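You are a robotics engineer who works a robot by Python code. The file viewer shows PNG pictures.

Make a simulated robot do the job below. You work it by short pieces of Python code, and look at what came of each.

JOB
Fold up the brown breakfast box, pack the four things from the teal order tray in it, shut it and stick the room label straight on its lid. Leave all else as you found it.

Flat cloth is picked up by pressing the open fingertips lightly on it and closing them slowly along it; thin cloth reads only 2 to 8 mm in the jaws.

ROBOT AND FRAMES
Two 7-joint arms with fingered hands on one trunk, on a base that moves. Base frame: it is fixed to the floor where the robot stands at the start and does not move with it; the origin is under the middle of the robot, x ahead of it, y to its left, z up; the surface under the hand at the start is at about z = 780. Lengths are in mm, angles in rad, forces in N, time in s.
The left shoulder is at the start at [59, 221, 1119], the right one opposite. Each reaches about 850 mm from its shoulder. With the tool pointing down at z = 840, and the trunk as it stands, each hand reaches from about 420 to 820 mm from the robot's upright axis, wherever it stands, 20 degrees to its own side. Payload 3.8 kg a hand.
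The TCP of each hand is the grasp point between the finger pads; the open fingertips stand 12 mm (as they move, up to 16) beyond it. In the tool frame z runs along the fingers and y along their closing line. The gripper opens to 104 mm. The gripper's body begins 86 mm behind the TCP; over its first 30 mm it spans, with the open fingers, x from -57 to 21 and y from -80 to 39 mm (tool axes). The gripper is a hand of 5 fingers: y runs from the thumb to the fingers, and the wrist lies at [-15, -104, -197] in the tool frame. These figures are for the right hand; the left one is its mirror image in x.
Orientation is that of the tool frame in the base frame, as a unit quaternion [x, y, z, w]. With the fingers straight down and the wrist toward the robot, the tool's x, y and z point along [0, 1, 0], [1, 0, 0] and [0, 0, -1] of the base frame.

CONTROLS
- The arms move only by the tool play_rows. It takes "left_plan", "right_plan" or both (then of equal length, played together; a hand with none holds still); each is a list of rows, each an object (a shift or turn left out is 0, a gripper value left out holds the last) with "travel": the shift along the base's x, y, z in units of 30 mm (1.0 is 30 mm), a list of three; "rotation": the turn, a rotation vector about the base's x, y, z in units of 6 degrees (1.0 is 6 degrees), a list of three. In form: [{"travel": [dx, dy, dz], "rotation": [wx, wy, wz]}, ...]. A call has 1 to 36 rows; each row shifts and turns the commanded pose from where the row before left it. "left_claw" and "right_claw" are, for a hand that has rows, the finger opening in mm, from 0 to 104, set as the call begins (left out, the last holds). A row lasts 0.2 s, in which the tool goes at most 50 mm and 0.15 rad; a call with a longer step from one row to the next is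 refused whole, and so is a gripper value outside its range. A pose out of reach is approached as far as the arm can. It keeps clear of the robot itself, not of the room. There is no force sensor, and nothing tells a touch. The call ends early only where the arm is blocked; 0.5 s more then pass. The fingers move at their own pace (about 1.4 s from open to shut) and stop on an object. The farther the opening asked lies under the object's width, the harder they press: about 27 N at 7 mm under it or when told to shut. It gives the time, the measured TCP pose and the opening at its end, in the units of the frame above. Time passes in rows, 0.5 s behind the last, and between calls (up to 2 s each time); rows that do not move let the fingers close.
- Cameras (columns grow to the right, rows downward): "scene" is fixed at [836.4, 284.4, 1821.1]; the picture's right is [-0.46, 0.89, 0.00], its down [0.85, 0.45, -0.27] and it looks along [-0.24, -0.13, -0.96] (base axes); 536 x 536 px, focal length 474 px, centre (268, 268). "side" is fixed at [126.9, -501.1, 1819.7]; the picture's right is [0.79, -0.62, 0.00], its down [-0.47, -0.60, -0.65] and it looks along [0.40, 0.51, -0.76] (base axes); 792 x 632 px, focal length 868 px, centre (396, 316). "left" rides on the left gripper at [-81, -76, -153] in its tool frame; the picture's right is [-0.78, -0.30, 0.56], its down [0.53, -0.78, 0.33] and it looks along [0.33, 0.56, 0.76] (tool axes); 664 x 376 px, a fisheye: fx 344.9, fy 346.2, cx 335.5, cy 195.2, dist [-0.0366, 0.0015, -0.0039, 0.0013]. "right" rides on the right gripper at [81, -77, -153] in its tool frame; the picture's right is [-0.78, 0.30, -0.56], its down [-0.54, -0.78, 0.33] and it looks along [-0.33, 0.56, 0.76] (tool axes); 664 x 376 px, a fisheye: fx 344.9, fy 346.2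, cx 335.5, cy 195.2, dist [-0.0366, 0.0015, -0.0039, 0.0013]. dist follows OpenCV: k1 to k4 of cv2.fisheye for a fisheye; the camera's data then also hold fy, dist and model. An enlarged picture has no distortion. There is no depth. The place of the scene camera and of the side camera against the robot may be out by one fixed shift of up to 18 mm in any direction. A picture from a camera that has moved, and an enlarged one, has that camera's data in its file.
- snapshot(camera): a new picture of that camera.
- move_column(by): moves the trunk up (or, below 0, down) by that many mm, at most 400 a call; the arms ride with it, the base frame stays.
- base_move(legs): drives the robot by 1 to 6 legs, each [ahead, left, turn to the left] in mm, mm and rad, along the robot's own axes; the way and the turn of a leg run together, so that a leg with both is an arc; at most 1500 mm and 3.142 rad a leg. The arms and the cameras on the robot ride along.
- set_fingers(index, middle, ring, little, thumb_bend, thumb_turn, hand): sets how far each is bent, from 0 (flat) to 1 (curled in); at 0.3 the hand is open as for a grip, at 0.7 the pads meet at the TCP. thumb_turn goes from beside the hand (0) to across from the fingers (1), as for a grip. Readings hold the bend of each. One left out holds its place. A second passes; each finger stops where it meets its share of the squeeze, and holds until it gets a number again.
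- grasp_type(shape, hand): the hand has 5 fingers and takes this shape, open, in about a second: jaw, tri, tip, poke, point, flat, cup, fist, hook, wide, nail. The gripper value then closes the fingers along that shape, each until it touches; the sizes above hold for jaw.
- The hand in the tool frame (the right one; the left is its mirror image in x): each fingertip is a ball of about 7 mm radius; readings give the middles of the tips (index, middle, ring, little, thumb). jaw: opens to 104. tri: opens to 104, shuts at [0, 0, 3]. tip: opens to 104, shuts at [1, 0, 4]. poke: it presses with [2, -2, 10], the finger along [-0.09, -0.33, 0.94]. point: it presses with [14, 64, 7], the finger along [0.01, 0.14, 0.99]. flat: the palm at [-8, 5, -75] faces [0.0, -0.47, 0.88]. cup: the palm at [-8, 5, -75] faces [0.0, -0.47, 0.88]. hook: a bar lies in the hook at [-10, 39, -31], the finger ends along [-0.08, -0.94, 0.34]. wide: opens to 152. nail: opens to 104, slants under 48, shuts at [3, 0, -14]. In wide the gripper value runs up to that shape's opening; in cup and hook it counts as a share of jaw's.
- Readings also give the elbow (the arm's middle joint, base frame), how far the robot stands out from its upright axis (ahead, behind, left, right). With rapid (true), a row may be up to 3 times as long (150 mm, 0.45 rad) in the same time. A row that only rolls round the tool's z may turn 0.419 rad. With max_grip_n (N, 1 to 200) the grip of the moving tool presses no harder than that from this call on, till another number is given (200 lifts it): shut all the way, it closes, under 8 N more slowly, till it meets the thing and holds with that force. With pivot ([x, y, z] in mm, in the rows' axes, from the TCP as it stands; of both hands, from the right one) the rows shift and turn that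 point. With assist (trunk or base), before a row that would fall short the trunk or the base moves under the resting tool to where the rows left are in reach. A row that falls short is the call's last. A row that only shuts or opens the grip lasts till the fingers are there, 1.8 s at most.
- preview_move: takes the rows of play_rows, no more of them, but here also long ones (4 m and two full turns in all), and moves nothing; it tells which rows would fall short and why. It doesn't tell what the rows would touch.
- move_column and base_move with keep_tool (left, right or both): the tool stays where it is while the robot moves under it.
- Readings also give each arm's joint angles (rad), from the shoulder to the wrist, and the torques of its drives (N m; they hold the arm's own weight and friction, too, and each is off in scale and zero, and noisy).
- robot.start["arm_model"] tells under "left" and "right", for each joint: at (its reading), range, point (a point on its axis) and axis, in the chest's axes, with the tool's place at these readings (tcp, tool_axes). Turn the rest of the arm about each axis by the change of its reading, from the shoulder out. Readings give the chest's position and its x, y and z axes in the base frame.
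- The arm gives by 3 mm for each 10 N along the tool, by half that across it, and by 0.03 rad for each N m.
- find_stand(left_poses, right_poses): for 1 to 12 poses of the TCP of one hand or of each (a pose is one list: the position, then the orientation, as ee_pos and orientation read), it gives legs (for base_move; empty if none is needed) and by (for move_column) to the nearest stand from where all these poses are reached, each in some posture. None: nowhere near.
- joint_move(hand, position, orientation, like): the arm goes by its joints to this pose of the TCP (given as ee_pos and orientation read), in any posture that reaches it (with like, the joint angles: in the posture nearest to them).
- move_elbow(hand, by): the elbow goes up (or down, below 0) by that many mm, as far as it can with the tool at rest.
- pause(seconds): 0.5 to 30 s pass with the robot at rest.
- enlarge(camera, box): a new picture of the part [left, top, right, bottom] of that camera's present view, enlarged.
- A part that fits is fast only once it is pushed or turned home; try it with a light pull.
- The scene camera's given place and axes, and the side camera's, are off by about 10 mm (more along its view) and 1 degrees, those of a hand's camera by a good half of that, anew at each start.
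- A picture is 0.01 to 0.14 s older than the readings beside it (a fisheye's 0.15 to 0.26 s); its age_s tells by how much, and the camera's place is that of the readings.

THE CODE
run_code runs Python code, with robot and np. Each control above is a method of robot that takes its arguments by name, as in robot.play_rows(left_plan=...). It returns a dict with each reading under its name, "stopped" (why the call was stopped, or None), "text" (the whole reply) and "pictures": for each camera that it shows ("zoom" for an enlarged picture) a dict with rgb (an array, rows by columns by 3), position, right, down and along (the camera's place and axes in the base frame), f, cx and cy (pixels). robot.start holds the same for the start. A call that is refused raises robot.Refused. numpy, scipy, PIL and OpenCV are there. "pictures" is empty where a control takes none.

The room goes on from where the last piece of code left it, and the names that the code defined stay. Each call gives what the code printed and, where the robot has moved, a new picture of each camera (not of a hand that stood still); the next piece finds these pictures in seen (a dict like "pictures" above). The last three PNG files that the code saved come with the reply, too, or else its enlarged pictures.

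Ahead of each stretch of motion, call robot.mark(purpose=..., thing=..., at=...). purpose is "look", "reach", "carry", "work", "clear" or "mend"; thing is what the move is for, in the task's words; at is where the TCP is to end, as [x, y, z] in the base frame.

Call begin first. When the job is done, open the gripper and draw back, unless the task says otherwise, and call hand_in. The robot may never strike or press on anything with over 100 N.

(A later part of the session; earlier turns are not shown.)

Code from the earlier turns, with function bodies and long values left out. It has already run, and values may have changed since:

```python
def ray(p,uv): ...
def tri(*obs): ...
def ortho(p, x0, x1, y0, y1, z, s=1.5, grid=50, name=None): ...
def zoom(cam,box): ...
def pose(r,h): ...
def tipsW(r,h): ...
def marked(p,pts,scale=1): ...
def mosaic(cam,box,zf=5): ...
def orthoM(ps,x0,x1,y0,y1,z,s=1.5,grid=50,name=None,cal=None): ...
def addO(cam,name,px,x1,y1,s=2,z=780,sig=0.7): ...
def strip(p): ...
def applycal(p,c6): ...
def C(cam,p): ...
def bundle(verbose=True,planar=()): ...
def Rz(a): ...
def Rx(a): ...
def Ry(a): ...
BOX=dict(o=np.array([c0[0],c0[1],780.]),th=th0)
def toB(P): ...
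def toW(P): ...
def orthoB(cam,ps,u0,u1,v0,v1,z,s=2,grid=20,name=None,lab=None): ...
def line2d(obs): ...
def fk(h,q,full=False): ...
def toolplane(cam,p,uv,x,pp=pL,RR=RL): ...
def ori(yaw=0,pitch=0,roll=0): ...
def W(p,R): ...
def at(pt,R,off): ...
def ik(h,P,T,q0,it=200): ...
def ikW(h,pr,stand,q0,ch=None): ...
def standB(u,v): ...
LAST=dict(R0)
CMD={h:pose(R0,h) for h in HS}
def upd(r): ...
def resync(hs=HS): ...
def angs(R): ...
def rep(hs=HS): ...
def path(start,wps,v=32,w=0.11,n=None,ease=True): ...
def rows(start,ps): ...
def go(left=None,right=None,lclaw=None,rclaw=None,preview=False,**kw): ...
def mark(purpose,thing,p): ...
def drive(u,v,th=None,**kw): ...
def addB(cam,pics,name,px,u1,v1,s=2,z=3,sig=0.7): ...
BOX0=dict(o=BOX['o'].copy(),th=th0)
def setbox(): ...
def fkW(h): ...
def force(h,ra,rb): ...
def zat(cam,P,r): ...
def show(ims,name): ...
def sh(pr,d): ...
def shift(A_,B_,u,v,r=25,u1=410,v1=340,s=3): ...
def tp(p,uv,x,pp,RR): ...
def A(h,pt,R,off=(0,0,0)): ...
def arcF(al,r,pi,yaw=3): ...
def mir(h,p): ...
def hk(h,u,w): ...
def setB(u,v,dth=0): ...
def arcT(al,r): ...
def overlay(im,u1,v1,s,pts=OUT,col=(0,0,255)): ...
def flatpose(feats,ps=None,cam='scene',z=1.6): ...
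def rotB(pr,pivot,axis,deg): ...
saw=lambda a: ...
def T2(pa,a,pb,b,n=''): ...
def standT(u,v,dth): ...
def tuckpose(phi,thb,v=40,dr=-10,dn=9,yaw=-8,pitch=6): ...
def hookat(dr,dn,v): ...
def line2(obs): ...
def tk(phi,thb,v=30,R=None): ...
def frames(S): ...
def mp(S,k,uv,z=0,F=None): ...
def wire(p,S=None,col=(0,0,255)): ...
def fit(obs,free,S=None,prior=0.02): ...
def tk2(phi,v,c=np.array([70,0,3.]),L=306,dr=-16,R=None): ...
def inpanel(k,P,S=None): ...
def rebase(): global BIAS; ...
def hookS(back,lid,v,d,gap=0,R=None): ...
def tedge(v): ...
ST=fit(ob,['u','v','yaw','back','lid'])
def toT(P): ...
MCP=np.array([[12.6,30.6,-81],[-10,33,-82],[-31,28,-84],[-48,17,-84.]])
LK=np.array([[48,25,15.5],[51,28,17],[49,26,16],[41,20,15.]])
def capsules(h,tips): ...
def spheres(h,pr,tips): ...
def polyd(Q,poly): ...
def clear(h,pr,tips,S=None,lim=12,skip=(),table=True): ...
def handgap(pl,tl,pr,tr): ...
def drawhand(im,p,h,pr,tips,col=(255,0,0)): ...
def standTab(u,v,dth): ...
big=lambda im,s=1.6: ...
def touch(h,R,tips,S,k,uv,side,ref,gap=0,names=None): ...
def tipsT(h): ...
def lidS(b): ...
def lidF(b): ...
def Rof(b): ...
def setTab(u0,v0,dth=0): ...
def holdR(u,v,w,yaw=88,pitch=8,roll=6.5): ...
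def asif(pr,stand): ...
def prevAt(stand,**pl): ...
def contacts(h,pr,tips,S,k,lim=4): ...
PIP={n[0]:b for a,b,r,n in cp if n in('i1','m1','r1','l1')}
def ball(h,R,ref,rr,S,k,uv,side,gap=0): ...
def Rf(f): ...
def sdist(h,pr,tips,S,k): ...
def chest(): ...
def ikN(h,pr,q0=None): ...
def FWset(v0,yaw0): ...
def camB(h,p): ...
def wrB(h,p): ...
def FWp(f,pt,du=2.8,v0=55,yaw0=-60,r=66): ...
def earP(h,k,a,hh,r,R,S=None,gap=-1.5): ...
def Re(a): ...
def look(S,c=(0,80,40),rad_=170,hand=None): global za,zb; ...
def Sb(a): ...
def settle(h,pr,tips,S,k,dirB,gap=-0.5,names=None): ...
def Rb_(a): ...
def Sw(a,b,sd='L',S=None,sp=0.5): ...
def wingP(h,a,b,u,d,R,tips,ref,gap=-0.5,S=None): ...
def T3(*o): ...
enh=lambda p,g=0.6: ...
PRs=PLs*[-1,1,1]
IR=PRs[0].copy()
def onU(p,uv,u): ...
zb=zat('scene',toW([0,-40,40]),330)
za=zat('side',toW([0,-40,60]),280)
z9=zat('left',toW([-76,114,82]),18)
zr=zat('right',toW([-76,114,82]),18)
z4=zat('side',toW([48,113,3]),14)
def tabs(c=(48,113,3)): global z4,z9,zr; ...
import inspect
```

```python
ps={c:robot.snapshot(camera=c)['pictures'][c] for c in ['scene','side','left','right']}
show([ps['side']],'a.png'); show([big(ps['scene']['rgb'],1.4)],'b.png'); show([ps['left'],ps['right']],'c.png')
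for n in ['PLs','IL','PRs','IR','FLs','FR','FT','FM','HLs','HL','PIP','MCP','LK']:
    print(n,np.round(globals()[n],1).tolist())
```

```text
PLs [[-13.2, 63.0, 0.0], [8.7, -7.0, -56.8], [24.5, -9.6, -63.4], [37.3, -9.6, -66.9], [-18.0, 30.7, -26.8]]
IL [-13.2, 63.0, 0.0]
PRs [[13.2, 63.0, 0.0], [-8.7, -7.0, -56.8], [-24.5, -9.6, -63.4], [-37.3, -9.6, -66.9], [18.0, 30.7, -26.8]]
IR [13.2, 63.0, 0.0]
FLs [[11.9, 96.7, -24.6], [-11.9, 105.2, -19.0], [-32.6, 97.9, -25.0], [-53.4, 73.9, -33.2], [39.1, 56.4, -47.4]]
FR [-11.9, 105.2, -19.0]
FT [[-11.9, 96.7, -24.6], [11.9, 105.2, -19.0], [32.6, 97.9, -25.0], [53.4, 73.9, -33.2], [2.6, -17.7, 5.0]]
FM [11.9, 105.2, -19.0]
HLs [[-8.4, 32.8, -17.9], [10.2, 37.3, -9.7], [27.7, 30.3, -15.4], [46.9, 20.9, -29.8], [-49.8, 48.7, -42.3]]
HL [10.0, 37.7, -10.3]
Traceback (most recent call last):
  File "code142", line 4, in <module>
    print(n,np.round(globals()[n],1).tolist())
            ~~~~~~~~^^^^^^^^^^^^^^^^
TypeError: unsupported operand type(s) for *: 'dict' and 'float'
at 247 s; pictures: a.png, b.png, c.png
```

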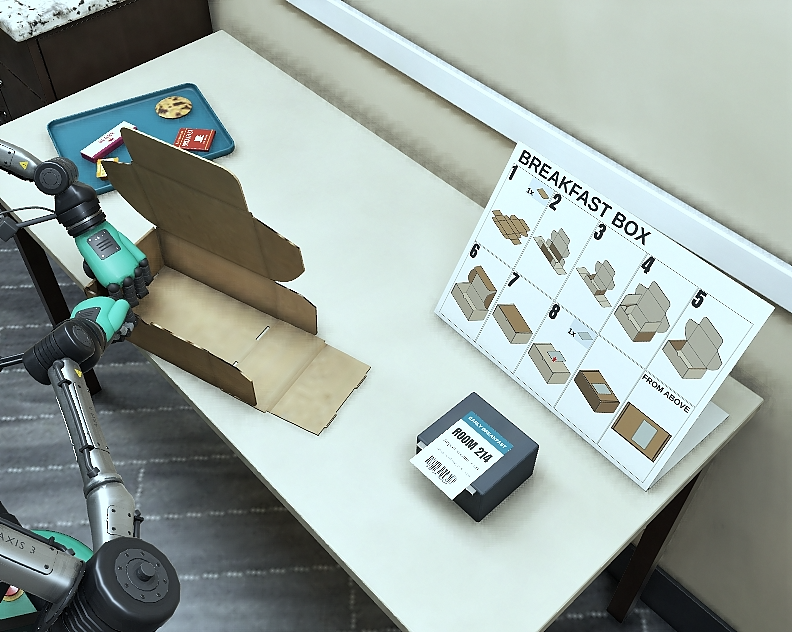

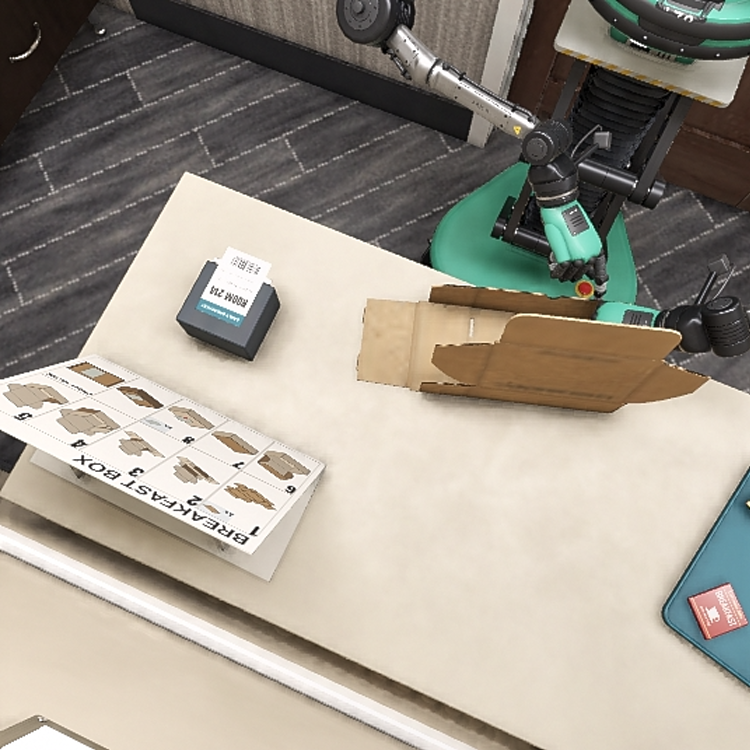

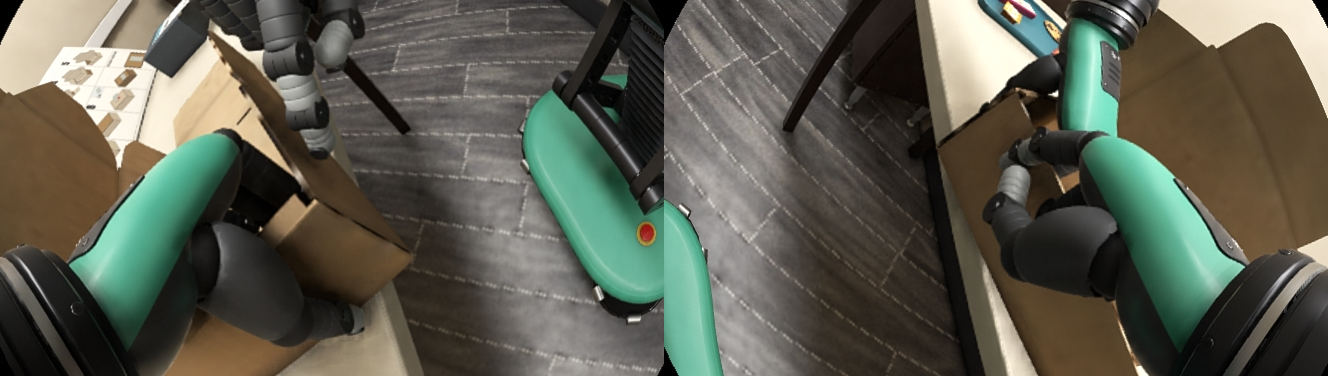

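```python
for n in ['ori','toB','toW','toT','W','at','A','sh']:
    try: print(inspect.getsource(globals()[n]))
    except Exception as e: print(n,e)
print(MCP,LK,PIP)
rep()
print({k:v for k,v in LAST.items() if k not in('text',)})
tabs()
```

```text
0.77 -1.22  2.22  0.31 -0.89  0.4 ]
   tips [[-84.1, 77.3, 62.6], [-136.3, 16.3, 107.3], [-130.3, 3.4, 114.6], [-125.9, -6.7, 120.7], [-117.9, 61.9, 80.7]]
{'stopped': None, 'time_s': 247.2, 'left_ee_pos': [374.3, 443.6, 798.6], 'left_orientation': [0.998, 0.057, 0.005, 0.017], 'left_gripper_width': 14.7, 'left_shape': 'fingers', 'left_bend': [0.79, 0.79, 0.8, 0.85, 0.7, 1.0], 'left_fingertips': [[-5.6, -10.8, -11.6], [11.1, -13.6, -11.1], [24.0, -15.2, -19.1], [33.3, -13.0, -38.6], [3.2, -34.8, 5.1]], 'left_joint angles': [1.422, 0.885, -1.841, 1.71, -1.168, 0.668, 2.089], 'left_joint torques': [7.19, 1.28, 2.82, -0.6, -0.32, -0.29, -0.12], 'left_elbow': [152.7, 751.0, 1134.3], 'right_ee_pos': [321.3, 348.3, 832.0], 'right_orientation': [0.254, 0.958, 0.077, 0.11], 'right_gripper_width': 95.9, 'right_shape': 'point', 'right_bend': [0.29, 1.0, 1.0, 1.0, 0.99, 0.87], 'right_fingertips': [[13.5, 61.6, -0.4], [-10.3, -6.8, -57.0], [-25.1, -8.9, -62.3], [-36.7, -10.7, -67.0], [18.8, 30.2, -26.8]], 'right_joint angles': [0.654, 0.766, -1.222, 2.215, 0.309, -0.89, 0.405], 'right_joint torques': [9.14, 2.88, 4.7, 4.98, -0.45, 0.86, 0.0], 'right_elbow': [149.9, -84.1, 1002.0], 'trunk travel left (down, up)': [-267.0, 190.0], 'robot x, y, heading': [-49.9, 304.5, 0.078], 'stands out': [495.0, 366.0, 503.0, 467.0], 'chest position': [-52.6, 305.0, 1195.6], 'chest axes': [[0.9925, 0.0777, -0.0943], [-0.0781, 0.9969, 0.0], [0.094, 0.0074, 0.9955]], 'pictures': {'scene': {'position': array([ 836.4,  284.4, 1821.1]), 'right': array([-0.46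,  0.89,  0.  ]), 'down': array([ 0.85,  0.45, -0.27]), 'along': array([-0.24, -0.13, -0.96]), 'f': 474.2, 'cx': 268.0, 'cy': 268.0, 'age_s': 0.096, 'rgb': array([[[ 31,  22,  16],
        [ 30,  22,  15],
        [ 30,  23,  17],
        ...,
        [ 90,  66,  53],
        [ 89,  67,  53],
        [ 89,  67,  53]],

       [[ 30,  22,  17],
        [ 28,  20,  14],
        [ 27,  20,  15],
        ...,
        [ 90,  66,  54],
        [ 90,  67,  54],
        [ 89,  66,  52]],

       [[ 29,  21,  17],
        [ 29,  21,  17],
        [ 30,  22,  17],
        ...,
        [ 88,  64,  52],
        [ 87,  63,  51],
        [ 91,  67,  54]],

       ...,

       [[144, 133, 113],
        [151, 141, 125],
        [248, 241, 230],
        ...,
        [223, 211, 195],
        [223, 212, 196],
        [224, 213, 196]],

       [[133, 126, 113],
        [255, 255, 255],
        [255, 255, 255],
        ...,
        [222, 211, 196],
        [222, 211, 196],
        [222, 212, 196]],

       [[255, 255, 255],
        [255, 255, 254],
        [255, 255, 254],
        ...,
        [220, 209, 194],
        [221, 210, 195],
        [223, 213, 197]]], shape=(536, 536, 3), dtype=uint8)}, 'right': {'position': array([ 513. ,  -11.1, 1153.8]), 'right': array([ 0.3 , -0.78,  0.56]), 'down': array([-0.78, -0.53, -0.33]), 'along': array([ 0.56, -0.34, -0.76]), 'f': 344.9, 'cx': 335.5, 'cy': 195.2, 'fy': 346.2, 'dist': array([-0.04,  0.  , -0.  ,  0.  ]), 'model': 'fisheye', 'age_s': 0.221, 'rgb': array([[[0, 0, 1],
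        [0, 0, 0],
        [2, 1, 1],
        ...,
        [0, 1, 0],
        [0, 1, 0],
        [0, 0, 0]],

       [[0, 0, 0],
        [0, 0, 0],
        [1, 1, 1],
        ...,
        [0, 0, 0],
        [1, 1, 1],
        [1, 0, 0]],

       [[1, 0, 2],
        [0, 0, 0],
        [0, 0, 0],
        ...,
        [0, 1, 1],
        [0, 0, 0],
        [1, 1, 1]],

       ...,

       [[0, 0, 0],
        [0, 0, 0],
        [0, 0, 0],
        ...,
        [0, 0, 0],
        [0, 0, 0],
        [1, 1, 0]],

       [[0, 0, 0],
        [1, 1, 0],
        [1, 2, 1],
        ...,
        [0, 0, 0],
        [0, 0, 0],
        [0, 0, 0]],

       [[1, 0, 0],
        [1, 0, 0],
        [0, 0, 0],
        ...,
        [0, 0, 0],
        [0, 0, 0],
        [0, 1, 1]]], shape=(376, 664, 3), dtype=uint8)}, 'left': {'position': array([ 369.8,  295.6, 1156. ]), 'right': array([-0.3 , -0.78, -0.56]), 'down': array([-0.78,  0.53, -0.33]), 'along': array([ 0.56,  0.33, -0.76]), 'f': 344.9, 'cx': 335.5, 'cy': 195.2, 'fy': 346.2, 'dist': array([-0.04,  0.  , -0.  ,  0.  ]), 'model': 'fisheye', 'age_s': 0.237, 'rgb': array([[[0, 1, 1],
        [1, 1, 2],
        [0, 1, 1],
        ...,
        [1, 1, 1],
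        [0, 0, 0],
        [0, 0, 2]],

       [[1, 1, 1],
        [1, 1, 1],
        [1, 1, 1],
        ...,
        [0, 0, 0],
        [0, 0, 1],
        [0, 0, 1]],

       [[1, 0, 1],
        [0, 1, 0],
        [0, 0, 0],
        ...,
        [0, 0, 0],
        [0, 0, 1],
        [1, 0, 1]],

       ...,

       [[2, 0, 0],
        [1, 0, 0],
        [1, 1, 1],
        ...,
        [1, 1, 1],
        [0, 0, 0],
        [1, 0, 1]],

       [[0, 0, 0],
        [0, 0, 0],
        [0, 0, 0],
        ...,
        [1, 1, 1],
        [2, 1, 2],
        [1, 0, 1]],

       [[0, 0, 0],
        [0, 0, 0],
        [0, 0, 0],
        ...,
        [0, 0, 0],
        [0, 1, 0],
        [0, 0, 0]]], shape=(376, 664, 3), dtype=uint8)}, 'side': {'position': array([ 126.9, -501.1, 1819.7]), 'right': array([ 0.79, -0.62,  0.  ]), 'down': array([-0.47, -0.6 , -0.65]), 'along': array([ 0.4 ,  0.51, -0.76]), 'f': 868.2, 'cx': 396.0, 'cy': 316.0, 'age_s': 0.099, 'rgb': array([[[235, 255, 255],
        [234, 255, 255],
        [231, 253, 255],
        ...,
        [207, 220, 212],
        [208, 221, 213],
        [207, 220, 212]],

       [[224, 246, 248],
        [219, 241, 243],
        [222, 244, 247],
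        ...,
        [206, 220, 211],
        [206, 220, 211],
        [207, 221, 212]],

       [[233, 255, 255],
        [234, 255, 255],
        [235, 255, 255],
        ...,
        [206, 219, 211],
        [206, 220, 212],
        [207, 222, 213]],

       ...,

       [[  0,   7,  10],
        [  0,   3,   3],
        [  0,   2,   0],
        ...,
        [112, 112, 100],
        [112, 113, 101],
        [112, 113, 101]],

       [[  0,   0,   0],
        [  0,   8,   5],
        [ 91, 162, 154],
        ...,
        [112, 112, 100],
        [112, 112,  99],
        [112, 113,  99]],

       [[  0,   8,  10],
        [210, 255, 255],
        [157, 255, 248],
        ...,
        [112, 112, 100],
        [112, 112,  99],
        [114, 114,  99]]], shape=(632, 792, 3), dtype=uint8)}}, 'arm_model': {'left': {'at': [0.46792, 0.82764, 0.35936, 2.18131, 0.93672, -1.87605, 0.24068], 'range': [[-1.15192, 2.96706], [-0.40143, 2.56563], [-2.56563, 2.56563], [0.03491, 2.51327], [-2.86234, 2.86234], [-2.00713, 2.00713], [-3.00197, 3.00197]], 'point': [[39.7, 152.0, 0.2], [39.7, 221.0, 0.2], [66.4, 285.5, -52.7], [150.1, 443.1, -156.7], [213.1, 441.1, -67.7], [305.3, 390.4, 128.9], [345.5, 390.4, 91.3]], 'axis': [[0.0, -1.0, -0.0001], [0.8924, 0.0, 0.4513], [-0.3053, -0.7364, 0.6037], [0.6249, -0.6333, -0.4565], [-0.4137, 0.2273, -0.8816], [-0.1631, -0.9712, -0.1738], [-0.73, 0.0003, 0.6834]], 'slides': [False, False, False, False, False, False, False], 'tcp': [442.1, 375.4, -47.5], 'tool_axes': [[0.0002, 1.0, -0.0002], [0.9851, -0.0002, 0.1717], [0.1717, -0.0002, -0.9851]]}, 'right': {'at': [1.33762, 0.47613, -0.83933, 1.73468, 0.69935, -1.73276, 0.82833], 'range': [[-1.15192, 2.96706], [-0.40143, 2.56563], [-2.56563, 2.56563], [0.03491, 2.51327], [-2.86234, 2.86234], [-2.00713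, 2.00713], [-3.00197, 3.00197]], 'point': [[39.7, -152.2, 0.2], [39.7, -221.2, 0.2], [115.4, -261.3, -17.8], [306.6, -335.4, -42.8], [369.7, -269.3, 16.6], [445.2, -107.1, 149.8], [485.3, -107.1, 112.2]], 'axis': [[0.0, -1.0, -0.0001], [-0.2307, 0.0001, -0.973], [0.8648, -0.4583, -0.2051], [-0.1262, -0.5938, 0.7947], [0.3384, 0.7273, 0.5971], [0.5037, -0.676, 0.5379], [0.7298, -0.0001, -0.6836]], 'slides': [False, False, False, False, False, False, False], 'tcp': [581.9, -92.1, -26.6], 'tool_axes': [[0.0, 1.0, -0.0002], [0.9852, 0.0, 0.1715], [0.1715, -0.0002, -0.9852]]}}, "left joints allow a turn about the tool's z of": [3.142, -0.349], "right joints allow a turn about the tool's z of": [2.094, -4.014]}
at 247 s; pictures: a.png, b.png
```

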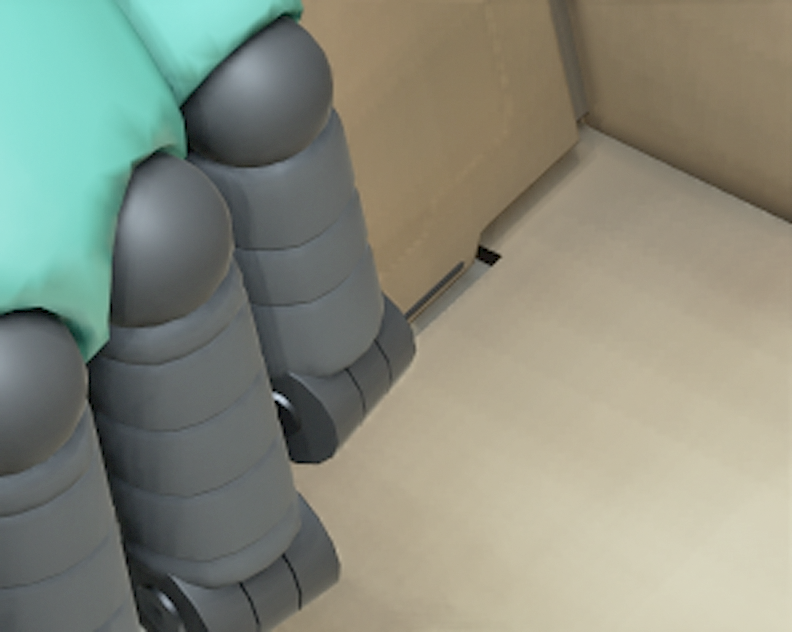

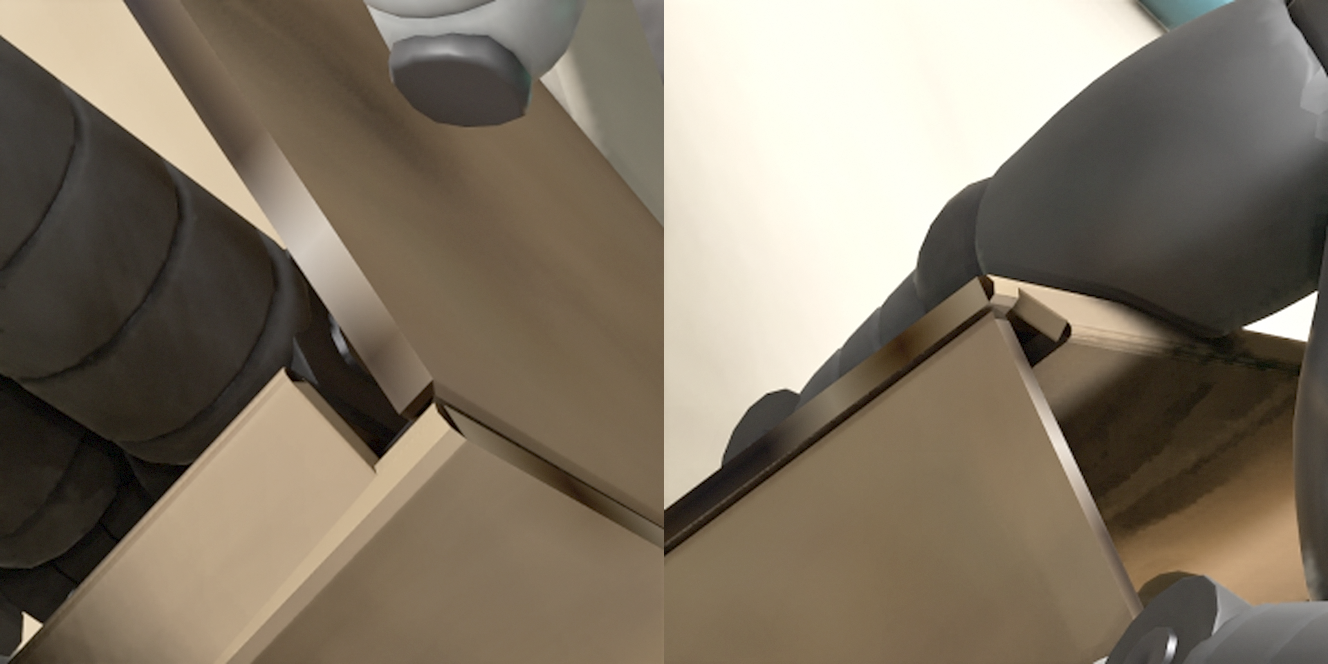

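```python
print('MCP',np.round(MCP,1).tolist(),'LK',np.round(LK,1).tolist())
for nm,a,b in [('wall top outer',(437,402),(978-664,278)),('strip outer',(378,468),(1018-664,292)),('strip inner',(287,370),(1068-664,324)),('front top',(432,380),(1008-664,318))]:
    print(nm,T3((z9,a),(zr,b)))
for z in (z4,z9,zr):
    print(toB(z['position']).round(0),z['f'])
# tab geometry in side view
def onW(p,uv,w):
    o,d=ray(p,uv); a=toB(o); b=toB(o+d*1000); t=(w-a[2])/(b[2]-a[2]); return (a+(b-a)*t).round(1)
for nm,uv in [('slot near corner',(501,257)),('slot end far',(479,245)),('slot near 2',(418,333)),('tab tip corner',(478,258)),('tab tip 2',(412,322)),('tab root',(480,238)),('flap corner',(578,148)),('floor corner',(585,124)),('back wall foot',(790,222))]:
    print(nm,onW(z4,uv,1.6))
c=z4['rgb'][180:360,380:560]
show([big((255*(c/255.)**0.6),4)],'a.png')
zl=zat('left',toW([-40,118,70]),60); zr2=zat('right',toW([-50,112,80]),45)
show([enh(zl),enh(zr2)],'b.png')
rep(['left'])
```

```text
MCP [[12.6, 30.6, -81.0], [-10.0, 33.0, -82.0], [-31.0, 28.0, -84.0], [-48.0, 17.0, -84.0]] LK [[48.0, 25.0, 15.5], [51.0, 28.0, 17.0], [49.0, 26.0, 16.0], [41.0, 20.0, 15.0]]
wall top outer (array([-71.2, 122.3,  84.3]), 1.5)
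strip outer (array([-66.4, 121.4,  84.2]), 2.3)
strip inner (array([-66.6, 115.9,  87.5]), 2.1)
front top (array([-70.5, 118.9,  83.7]), 2.8)
[-613. -709. 1038.] 13891.2
[-98. 202. 166.] 2477.0
[-270.   42.  177.] 2477.0
slot near corner [ 61.6 111.7   1.6]
slot end far [ 61.8 114.7   1.6]
slot near 2 [ 49.  112.    1.6]
tab tip corner [ 60.3 113.6   1.6]
tab tip 2 [ 49.9 113.5   1.6]
tab root [ 62.7 115.3   1.6]
flap corner [ 77.9 115.    1.6]
floor corner [ 80.9 116.6   1.6]
back wall foot [80.6 89.3  1.6]
left tcp [-37.9  97.3  18.6] ypr [-105.     2.     0.5] err [1.  1.9 5.5] [ 0.1 -0.5  0. ] w 14.7 fingers q [ 1.42  0.88 -1.84  1.71 -1.17  0.67  2.09]
   tips [[-40.5, 109.6, 29.8], [-23.6, 108.0, 29.3], [-10.7, 106.5, 37.4], [-2.3, 102.6, 57.0], [-25.8, 129.9, 12.3]]
at 247 s; pictures: a.png, b.png
```

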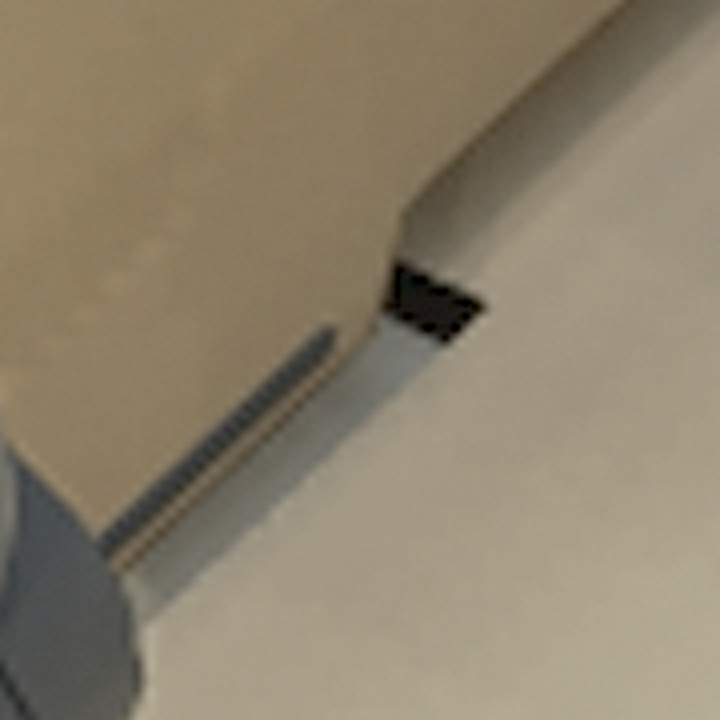

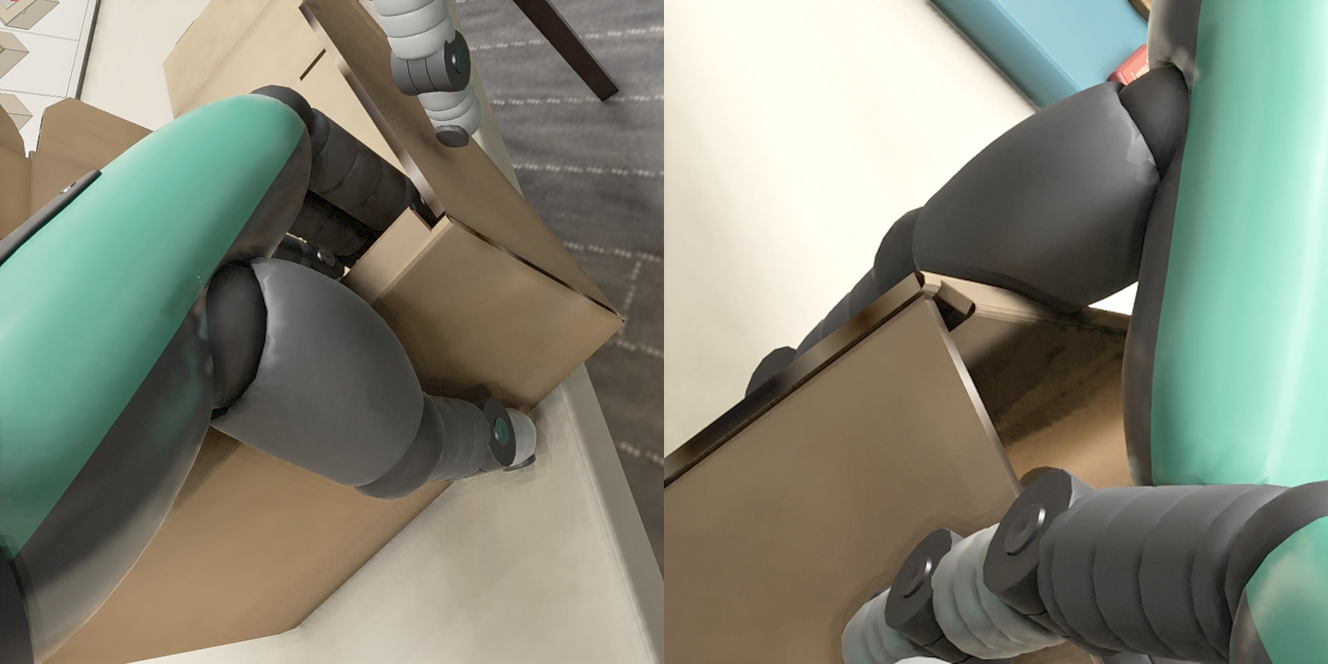

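```python
look(ST,c=(0,-60,60),rad_=230)
show([za['rgb']],'a.png'); show([wire(za,ST)],'c.png')
```

```text
at 247 s; pictures: b.png, a.png, c.png
```

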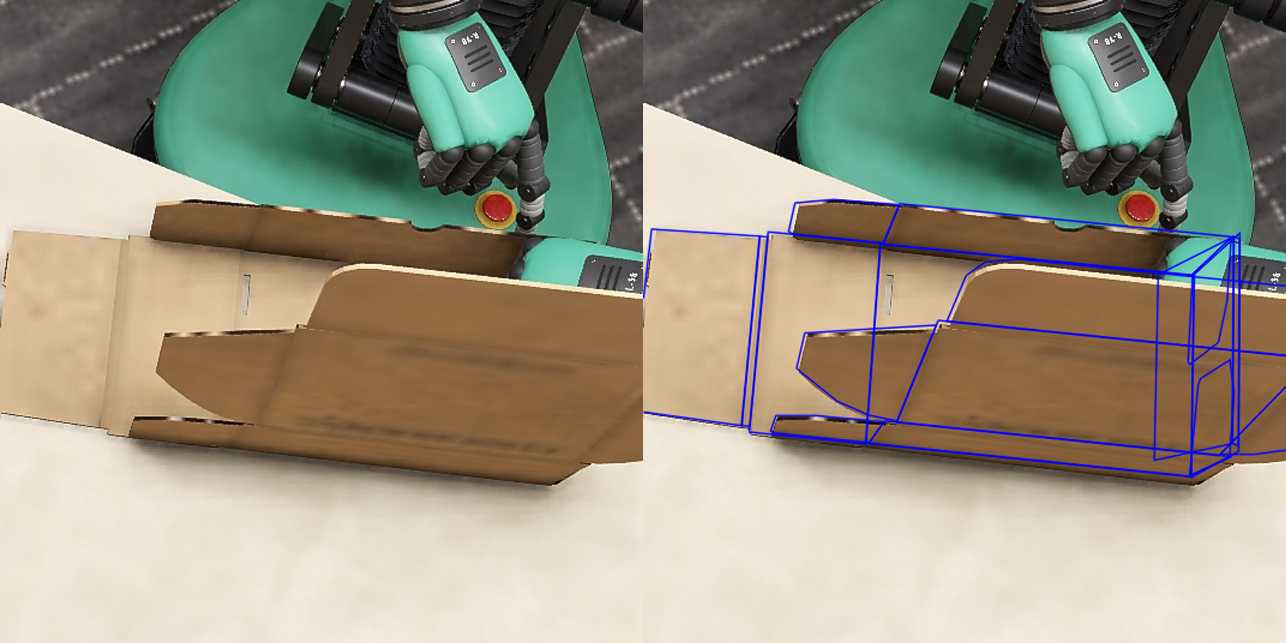

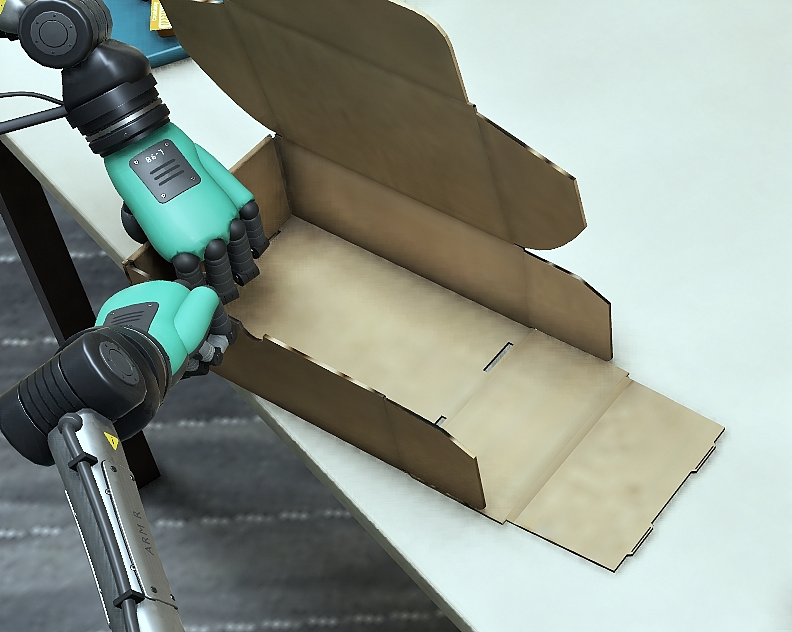

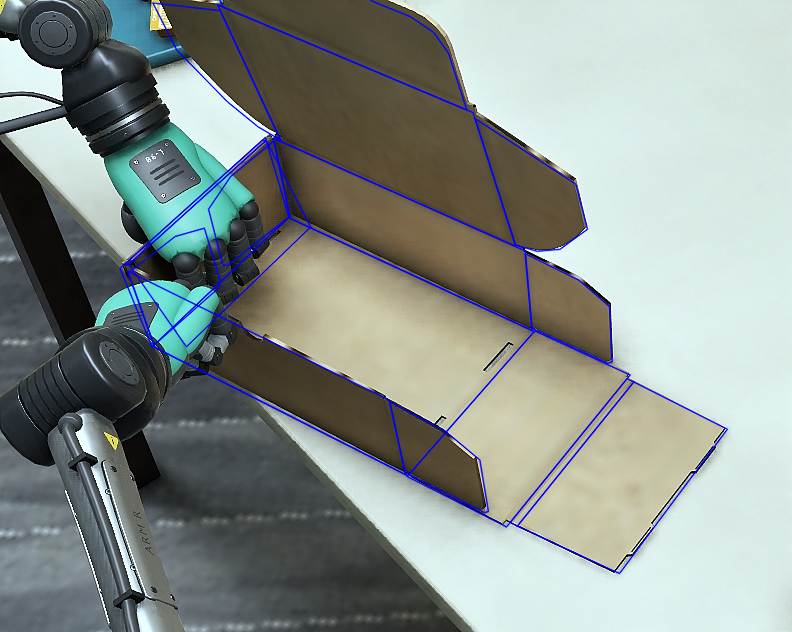

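```python
sb=lambda x,y:(x/1.2,y/1.2)
obs=[(za,(725,428),'inR',(71,-290.7)),(za,(615,572),'inR',(-71,-290.7)),(za,(628,374),'sideR',(78.2,-203)),(za,(503,524),'sideR',(-78.2,-203)),(za,(292,215),'bot',(76.7,115.5)),(za,(274,136),'back',(161,116)),(za,(125,265),'front',(-159.8,116)),(za,(610,303),'ebR',(142,-188)),(za,(477,458),'efR',(-142,-188)),(za,(474,106),'lid',(311,-108)),
(zb,sb(13,231),'inR',(-71,-290.7)),(zb,sb(128,236),'sideR',(-78.2,-203)),(zb,sb(108,433),'sideR',(78.2,-203)),(zb,sb(553,486),'back',(161,116)),(zb,sb(298,324),'lid',(311,-108)),(zb,sb(157,203),'efR',(-142,-188))]
ST=fit(obs,['u','v','yaw','front','back','lid'],ST); rebase(); ST.update(sideL=89.5,stripL=60,inL=120.5,efL=90,ebL=90)
print(toT(BOX['o']),np.degrees(BOX['th']-BOX0['th']),[round(tedge(v)) for v in (118,0,-118,-280)])
rep()
JL=np.array([[-6,59,3],[11,59,4],[28,60,0],[43,57,-19],[0,-60,2.]]); JR=JL*[-1,1,1]
JLs=np.array([[-6,7,4],[11,7,4],[27,8,0],[42,10,-12],[0,-8,3.]])
def jaw(h,wd):
    t=wd/104; T=JLs+(JL-JLs)*t; T[:4,2]+=4*4*t*(1-t)*np.array([1,1,1,0.8]); return T*([1,1,1] if h=='left' else [-1,1,1])
pR=lambda u,v,w,y,p,r=0: A('right',[u,v,w],ori(y,p,r),IR)
wpR=[pR(-97,66,72,40,12,-9),pR(-98,40,106,46,11,-6),pR(-60,-5,116,58,9,-3),pR(-22,-26,85,70,7),pR(-15,-30,30,76,5),pR(-15,-30,9,76,5)]
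pl=path(CMD['right'],wpR)
print(len(pl))
for p in pl: print(toB(p[0]).round(0),clear('right',p,PRs,lim=10),handgap(pose(LAST,'left'),tipsT('left'),p,PRs))
r=go(right=pl,preview=True)
```

```text
{'u': 3.3, 'v': 2.3, 'yaw': -0.6, 'front': 89.9, 'back': 86.5, 'lid': 12.3} err [ 0.2  0.8  1.1  0.5  0.3  2.7  1.5  1.   1.   1.3  1.5  2.2  0.3 27.6  1.3  0.8]
[-135.77   17.91    0.  ] 16.688871748453813 [-47, -82, -118, -166]
left tcp [-42.1  94.6  18.6] ypr [-104.4    2.     0.5] err [0.9 1.9 5.5] [ 0.1 -0.5  0. ] w 14.7 fingers q [ 1.42  0.88 -1.84  1.71 -1.17  0.67  2.09]
   tips [[-44.9, 106.8, 29.8], [-28.0, 105.4, 29.3], [-15.1, 104.0, 37.4], [-6.6, 100.2, 57.0], [-30.4, 127.3, 12.3]]
right tcp [-125.7   24.5   52. ] ypr [38.3 11.9 -9.9] err [-0.8  0.1 -1.8] [-0.   0.1 -0.3] w 95.9 point q [ 0.65  0.77 -1.22  2.22  0.31 -0.89  0.4 ]
   tips [[-88.1, 74.0, 62.6], [-139.7, 12.5, 107.3], [-133.6, -0.3, 114.6], [-129.1, -10.4, 120.7], [-121.8, 58.3, 80.7]]
12
[-129.   21.   56.] {'front:i3': 6, 'front:i2': 9} (16, 'i1', 'i3')
[-136.   10.   67.] {} (24, 'i1', 'i3')
[-133.   -8.   91.] {} (27, 'palm', 'i3')
[-123.  -28.  100.] {} (36, 'palm', 'i3')
[-102.  -50.  105.] {} (48, 'palm', 'i3')
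[-79. -67. 107.] {} (55, 'palm', 'i3')
[-53. -79.  97.] {} (63, 'm1', 'i3')
[-32. -89.  79.] {} (72, 'r1', 'i3')
[-22. -92.  56.] {} (78, 'r1', 'i3')
[-17. -94.  27.] {} (83, 'r1', 'i2')
[-17. -94.   9.] {'bot:i3': 6, 'table:i3': 8} (86, 'r1', 'i2')
[-17. -94.   4.] {'bot:i3': 0, 'table:i3': 2} (87, 'r1', 'i2')
every row is in reach
right fingertips at the last pose, as now bent (base frame): [[445.0, 336.0, 788.0], [477.0, 265.0, 839.0], [492.0, 265.0, 843.0], [504.0, 265.0, 848.0], [445.0, 302.0, 812.0]]
at 247 s; pictures: scene, side
```

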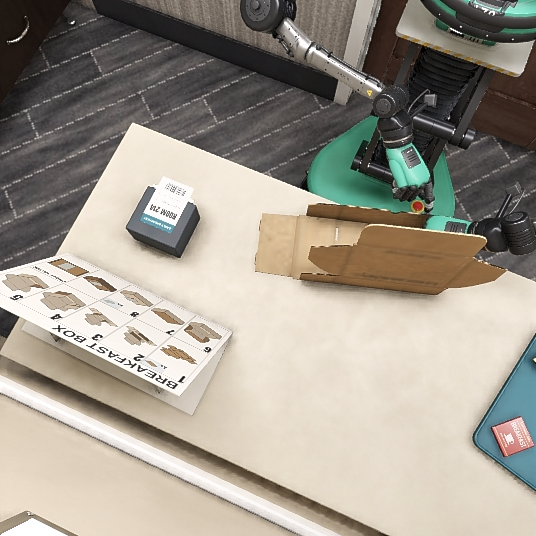

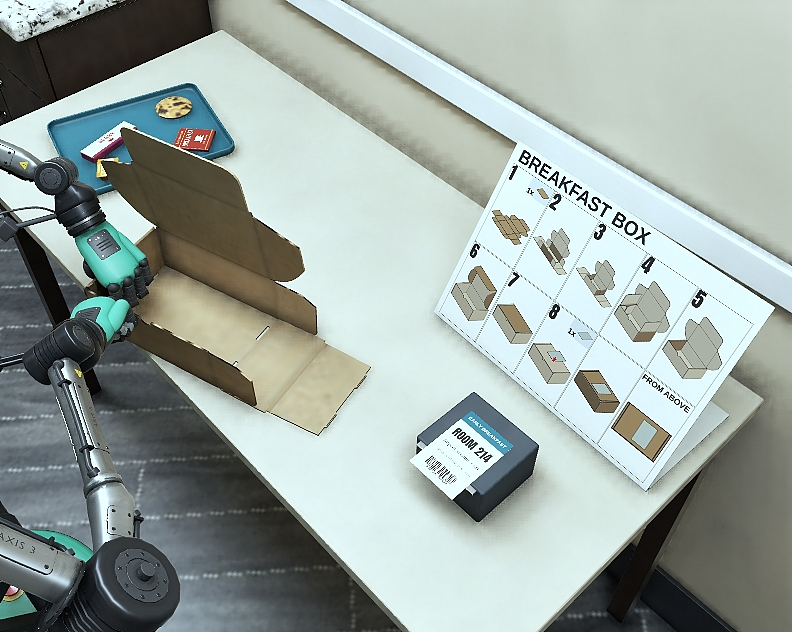

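```python
wpR[-1]=pR(-15,-30,11,76,5)
pl=path(CMD['right'],wpR); pl+=[pR(-15,-30,8,76,5),pR(-15,-30,5.5,76,5)]
mark('mend','brown breakfast box: hold the floor',pl[-1][0])
go(right=pl); rep()
print(toB(camB('right',pose(LAST,'right'))) if False else '')
zt=zat('right',toW([0,112,15]),75); zt2=zat('right',toW([48,112,3]),14)
show([enh(zt),enh(zt2)],'a.png'); print(toB(zt['position']).round(0))
```

```text
left tcp [-42.2  94.5  18.3] ypr [-104.4    2.2    0.4] err [0.9 1.8 5.2] [-0.2 -0.5  0. ] w 14.9 fingers q [ 1.42  0.89 -1.84  1.71 -1.17  0.67  2.09]
   tips [[-44.9, 106.8, 29.4], [-28.0, 105.3, 29.0], [-15.1, 104.0, 37.0], [-6.6, 100.3, 56.6], [-30.4, 127.2, 11.9]]
right tcp [-16.1 -93.2   3.1] ypr [75.8  5.3  0. ] err [1.3 0.9 3.1] [ 0.3  0.1 -0.2] w 95.9 point q [ 1.03  0.56 -1.21  1.22  1.78 -1.05 -1.25]
   tips [[-14.5, -29.5, 8.6], [-9.0, -107.4, 59.2], [4.7, -113.5, 64.3], [15.4, -118.5, 68.8], [-27.5, -61.8, 32.6]]

[-115. -163.  152.]
at 250 s; pictures: scene, right, side, a.png
```

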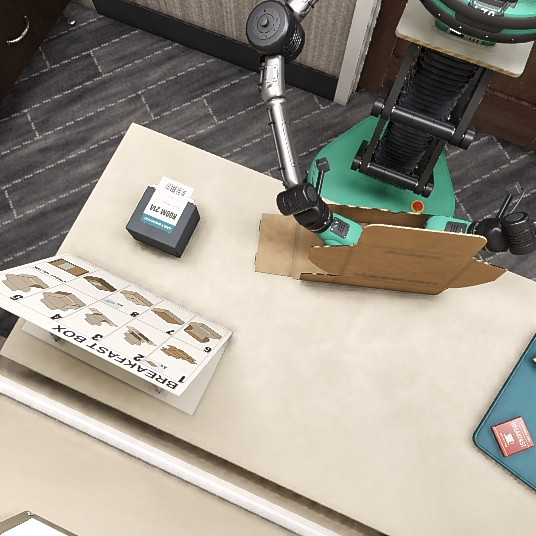

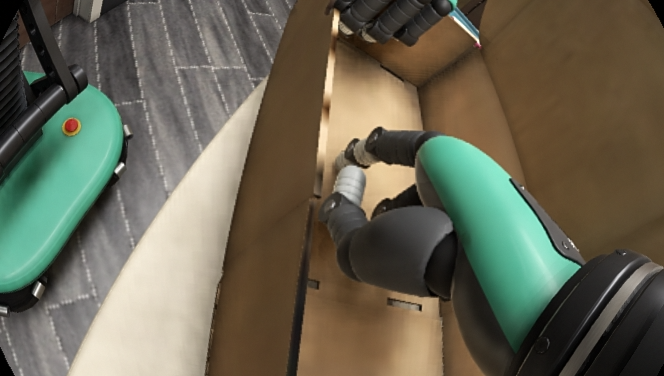

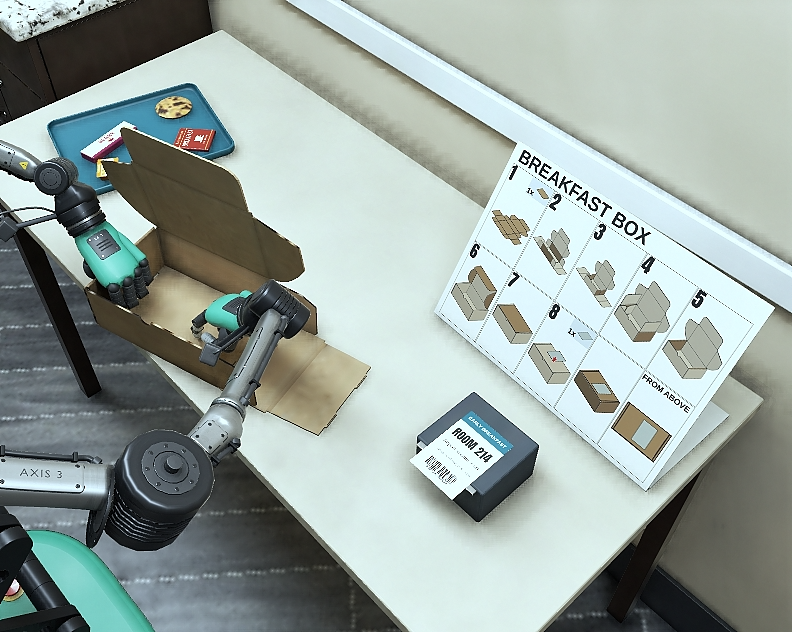

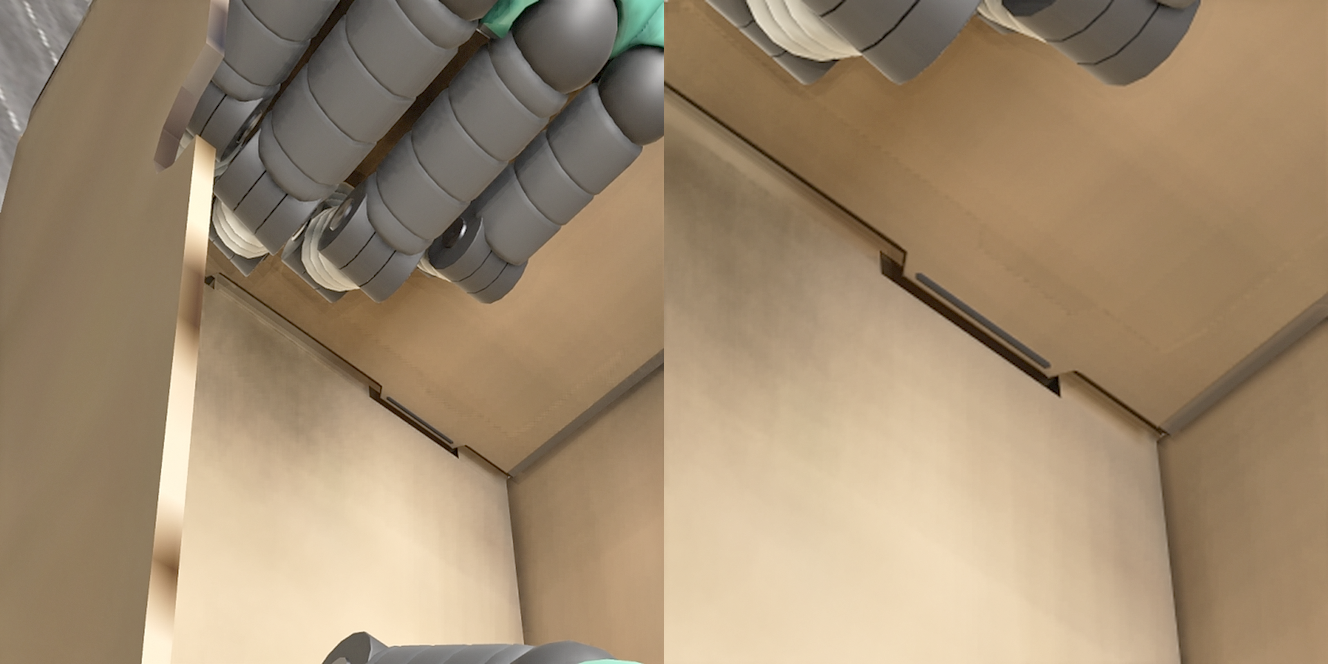

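```python
zt2=zat('right',toW([41,112,3]),10); z4=zat('side',toW([48,113,3]),14)
show([big(enh(zt2)[180:480,150:520],3)],'a.png'); show([enh(z4)],'b.png')
for nm,uv in [('slot near back',(397,397)),('slot near front',(216,273))]: pass
print(zt2['f'])
```

```text
2477.0
at 250 s; pictures: a.png, b.png
```

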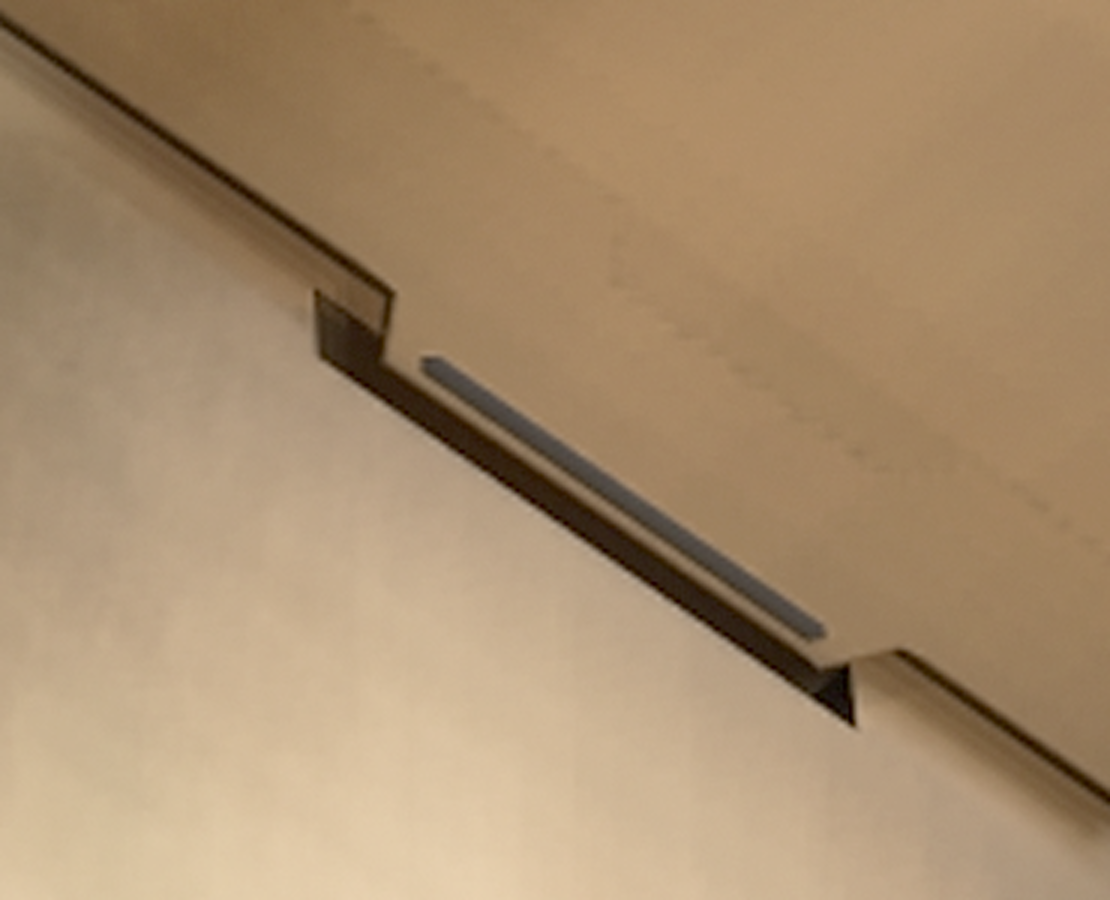

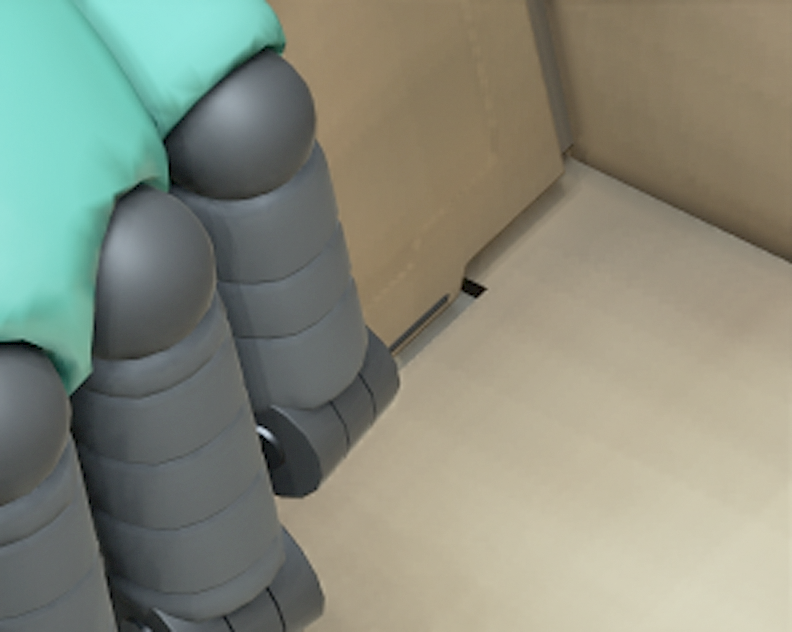

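```python
cv=lambda x,y:(150+x/3,180+y/3)
for nm,uv in [('slot near back',cv(856,727)),('slot near front',cv(322,357)),('slot far front',cv(316,290)),('tab tip front',cv(383,361)),('tab tip back',cv(822,668)),('tab root front',cv(396,293)),('tab root back',cv(897,650))]:
    print(nm,onW(zt2,uv,1.6))
for nm,uv in [('slot near back',(487,289)),('slot near 2',(402,366)),('tab tip back',(462,290)),('tab tip 2',(396,355)),('tab root back',(466,263))]:
    print(nm,onW(z4,uv,1.6))
print(toB(zt2['position']),toB(z4['position']))
```

```text
slot near back [ 60.8 111.5   1.6]
slot near front [ 28.9 111.6   1.6]
slot far front [ 28.7 115.9   1.6]
tab tip front [ 32.5 114.2   1.6]
tab tip back [ 58.9 114.    1.6]
tab root front [ 33.5 119.6   1.6]
tab root back [ 64.  119.1   1.6]
slot near back [ 57.3 109.8   1.6]
slot near 2 [ 44.4 110.    1.6]
tab tip back [ 55.9 111.9   1.6]
tab tip 2 [ 45.3 111.6   1.6]
tab root back [ 59.1 114.1   1.6]
[-115.01 -162.78  151.93] [-608.58 -717.3  1038.3 ]
at 250 s; pictures: none, as the robot has not moved
```

```python
pL=lambda u,v,w,y,p,r=0,off=(0,0,0): A('left',[u,v,w],ori(y,p,r),np.array(off,float))
c0=toB(CMD['left'][0]); print(c0)
pl=[pL(-43,93.5,19,-104.4,2),pL(-43,93.5,23,-104.4,2),pL(-43,93.5,29,-104,2),pL(-42,93,37,-103,1),pL(-40,92,45,-101,0),pL(-36,90,52,-99,-2),pL(-31,88,57,-96,-4),pL(-26,86,60,-94,-6),pL(-22,85,62,-92,-7),pL(-20,85,62,-91,-8)]
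mark('mend','brown breakfast box: left inner flap',pl[-1][0])
go(left=pl,lclaw=104); rep()
def strip(c=(-70,125,80),r=22):
    global z9,zr,za
    z9=zat('left',toW(c),r); zr=zat('right',toW([0,90,60]),90); za=zat('side',toW([0,70,60]),130)
    show([enh(z9),enh(zr)],'b.png'); show([za],'a.png')
strip(r=40)
```

```text
[-43.09  92.69  13.11]
left tcp [-29.1  94.6  48.9] ypr [-93.9 -10.9  -2.3] err [ -9.1   9.6 -13.1] [ 2.   3.1 -2.9] w 96.1 point q [ 1.64  0.79 -1.97  1.74 -1.39  0.77  2.62]
   tips [[-46.0, 35.2, 36.2], [-16.2, 87.8, 106.3], [-2.2, 91.7, 111.1], [10.7, 89.6, 115.3], [-49.8, 108.7, 52.0]]
right tcp [ -8.3 -93.5  15.7] ypr [75.3  9.2  0.2] err [ 9.1  0.6 15.7] [ 4.2  0.7 -0.7] w 95.9 point q [ 1.02  0.56 -1.17  1.2   1.84 -1.07 -1.3 ]
   tips [[1.8, -26.9, 28.9], [-2.2, -111.5, 70.8], [11.4, -118.1, 75.7], [22.0, -123.5, 80.0], [-19.1, -64.4, 47.6]]
at 253 s; pictures: scene, right, left, side, b.png, a.png
```

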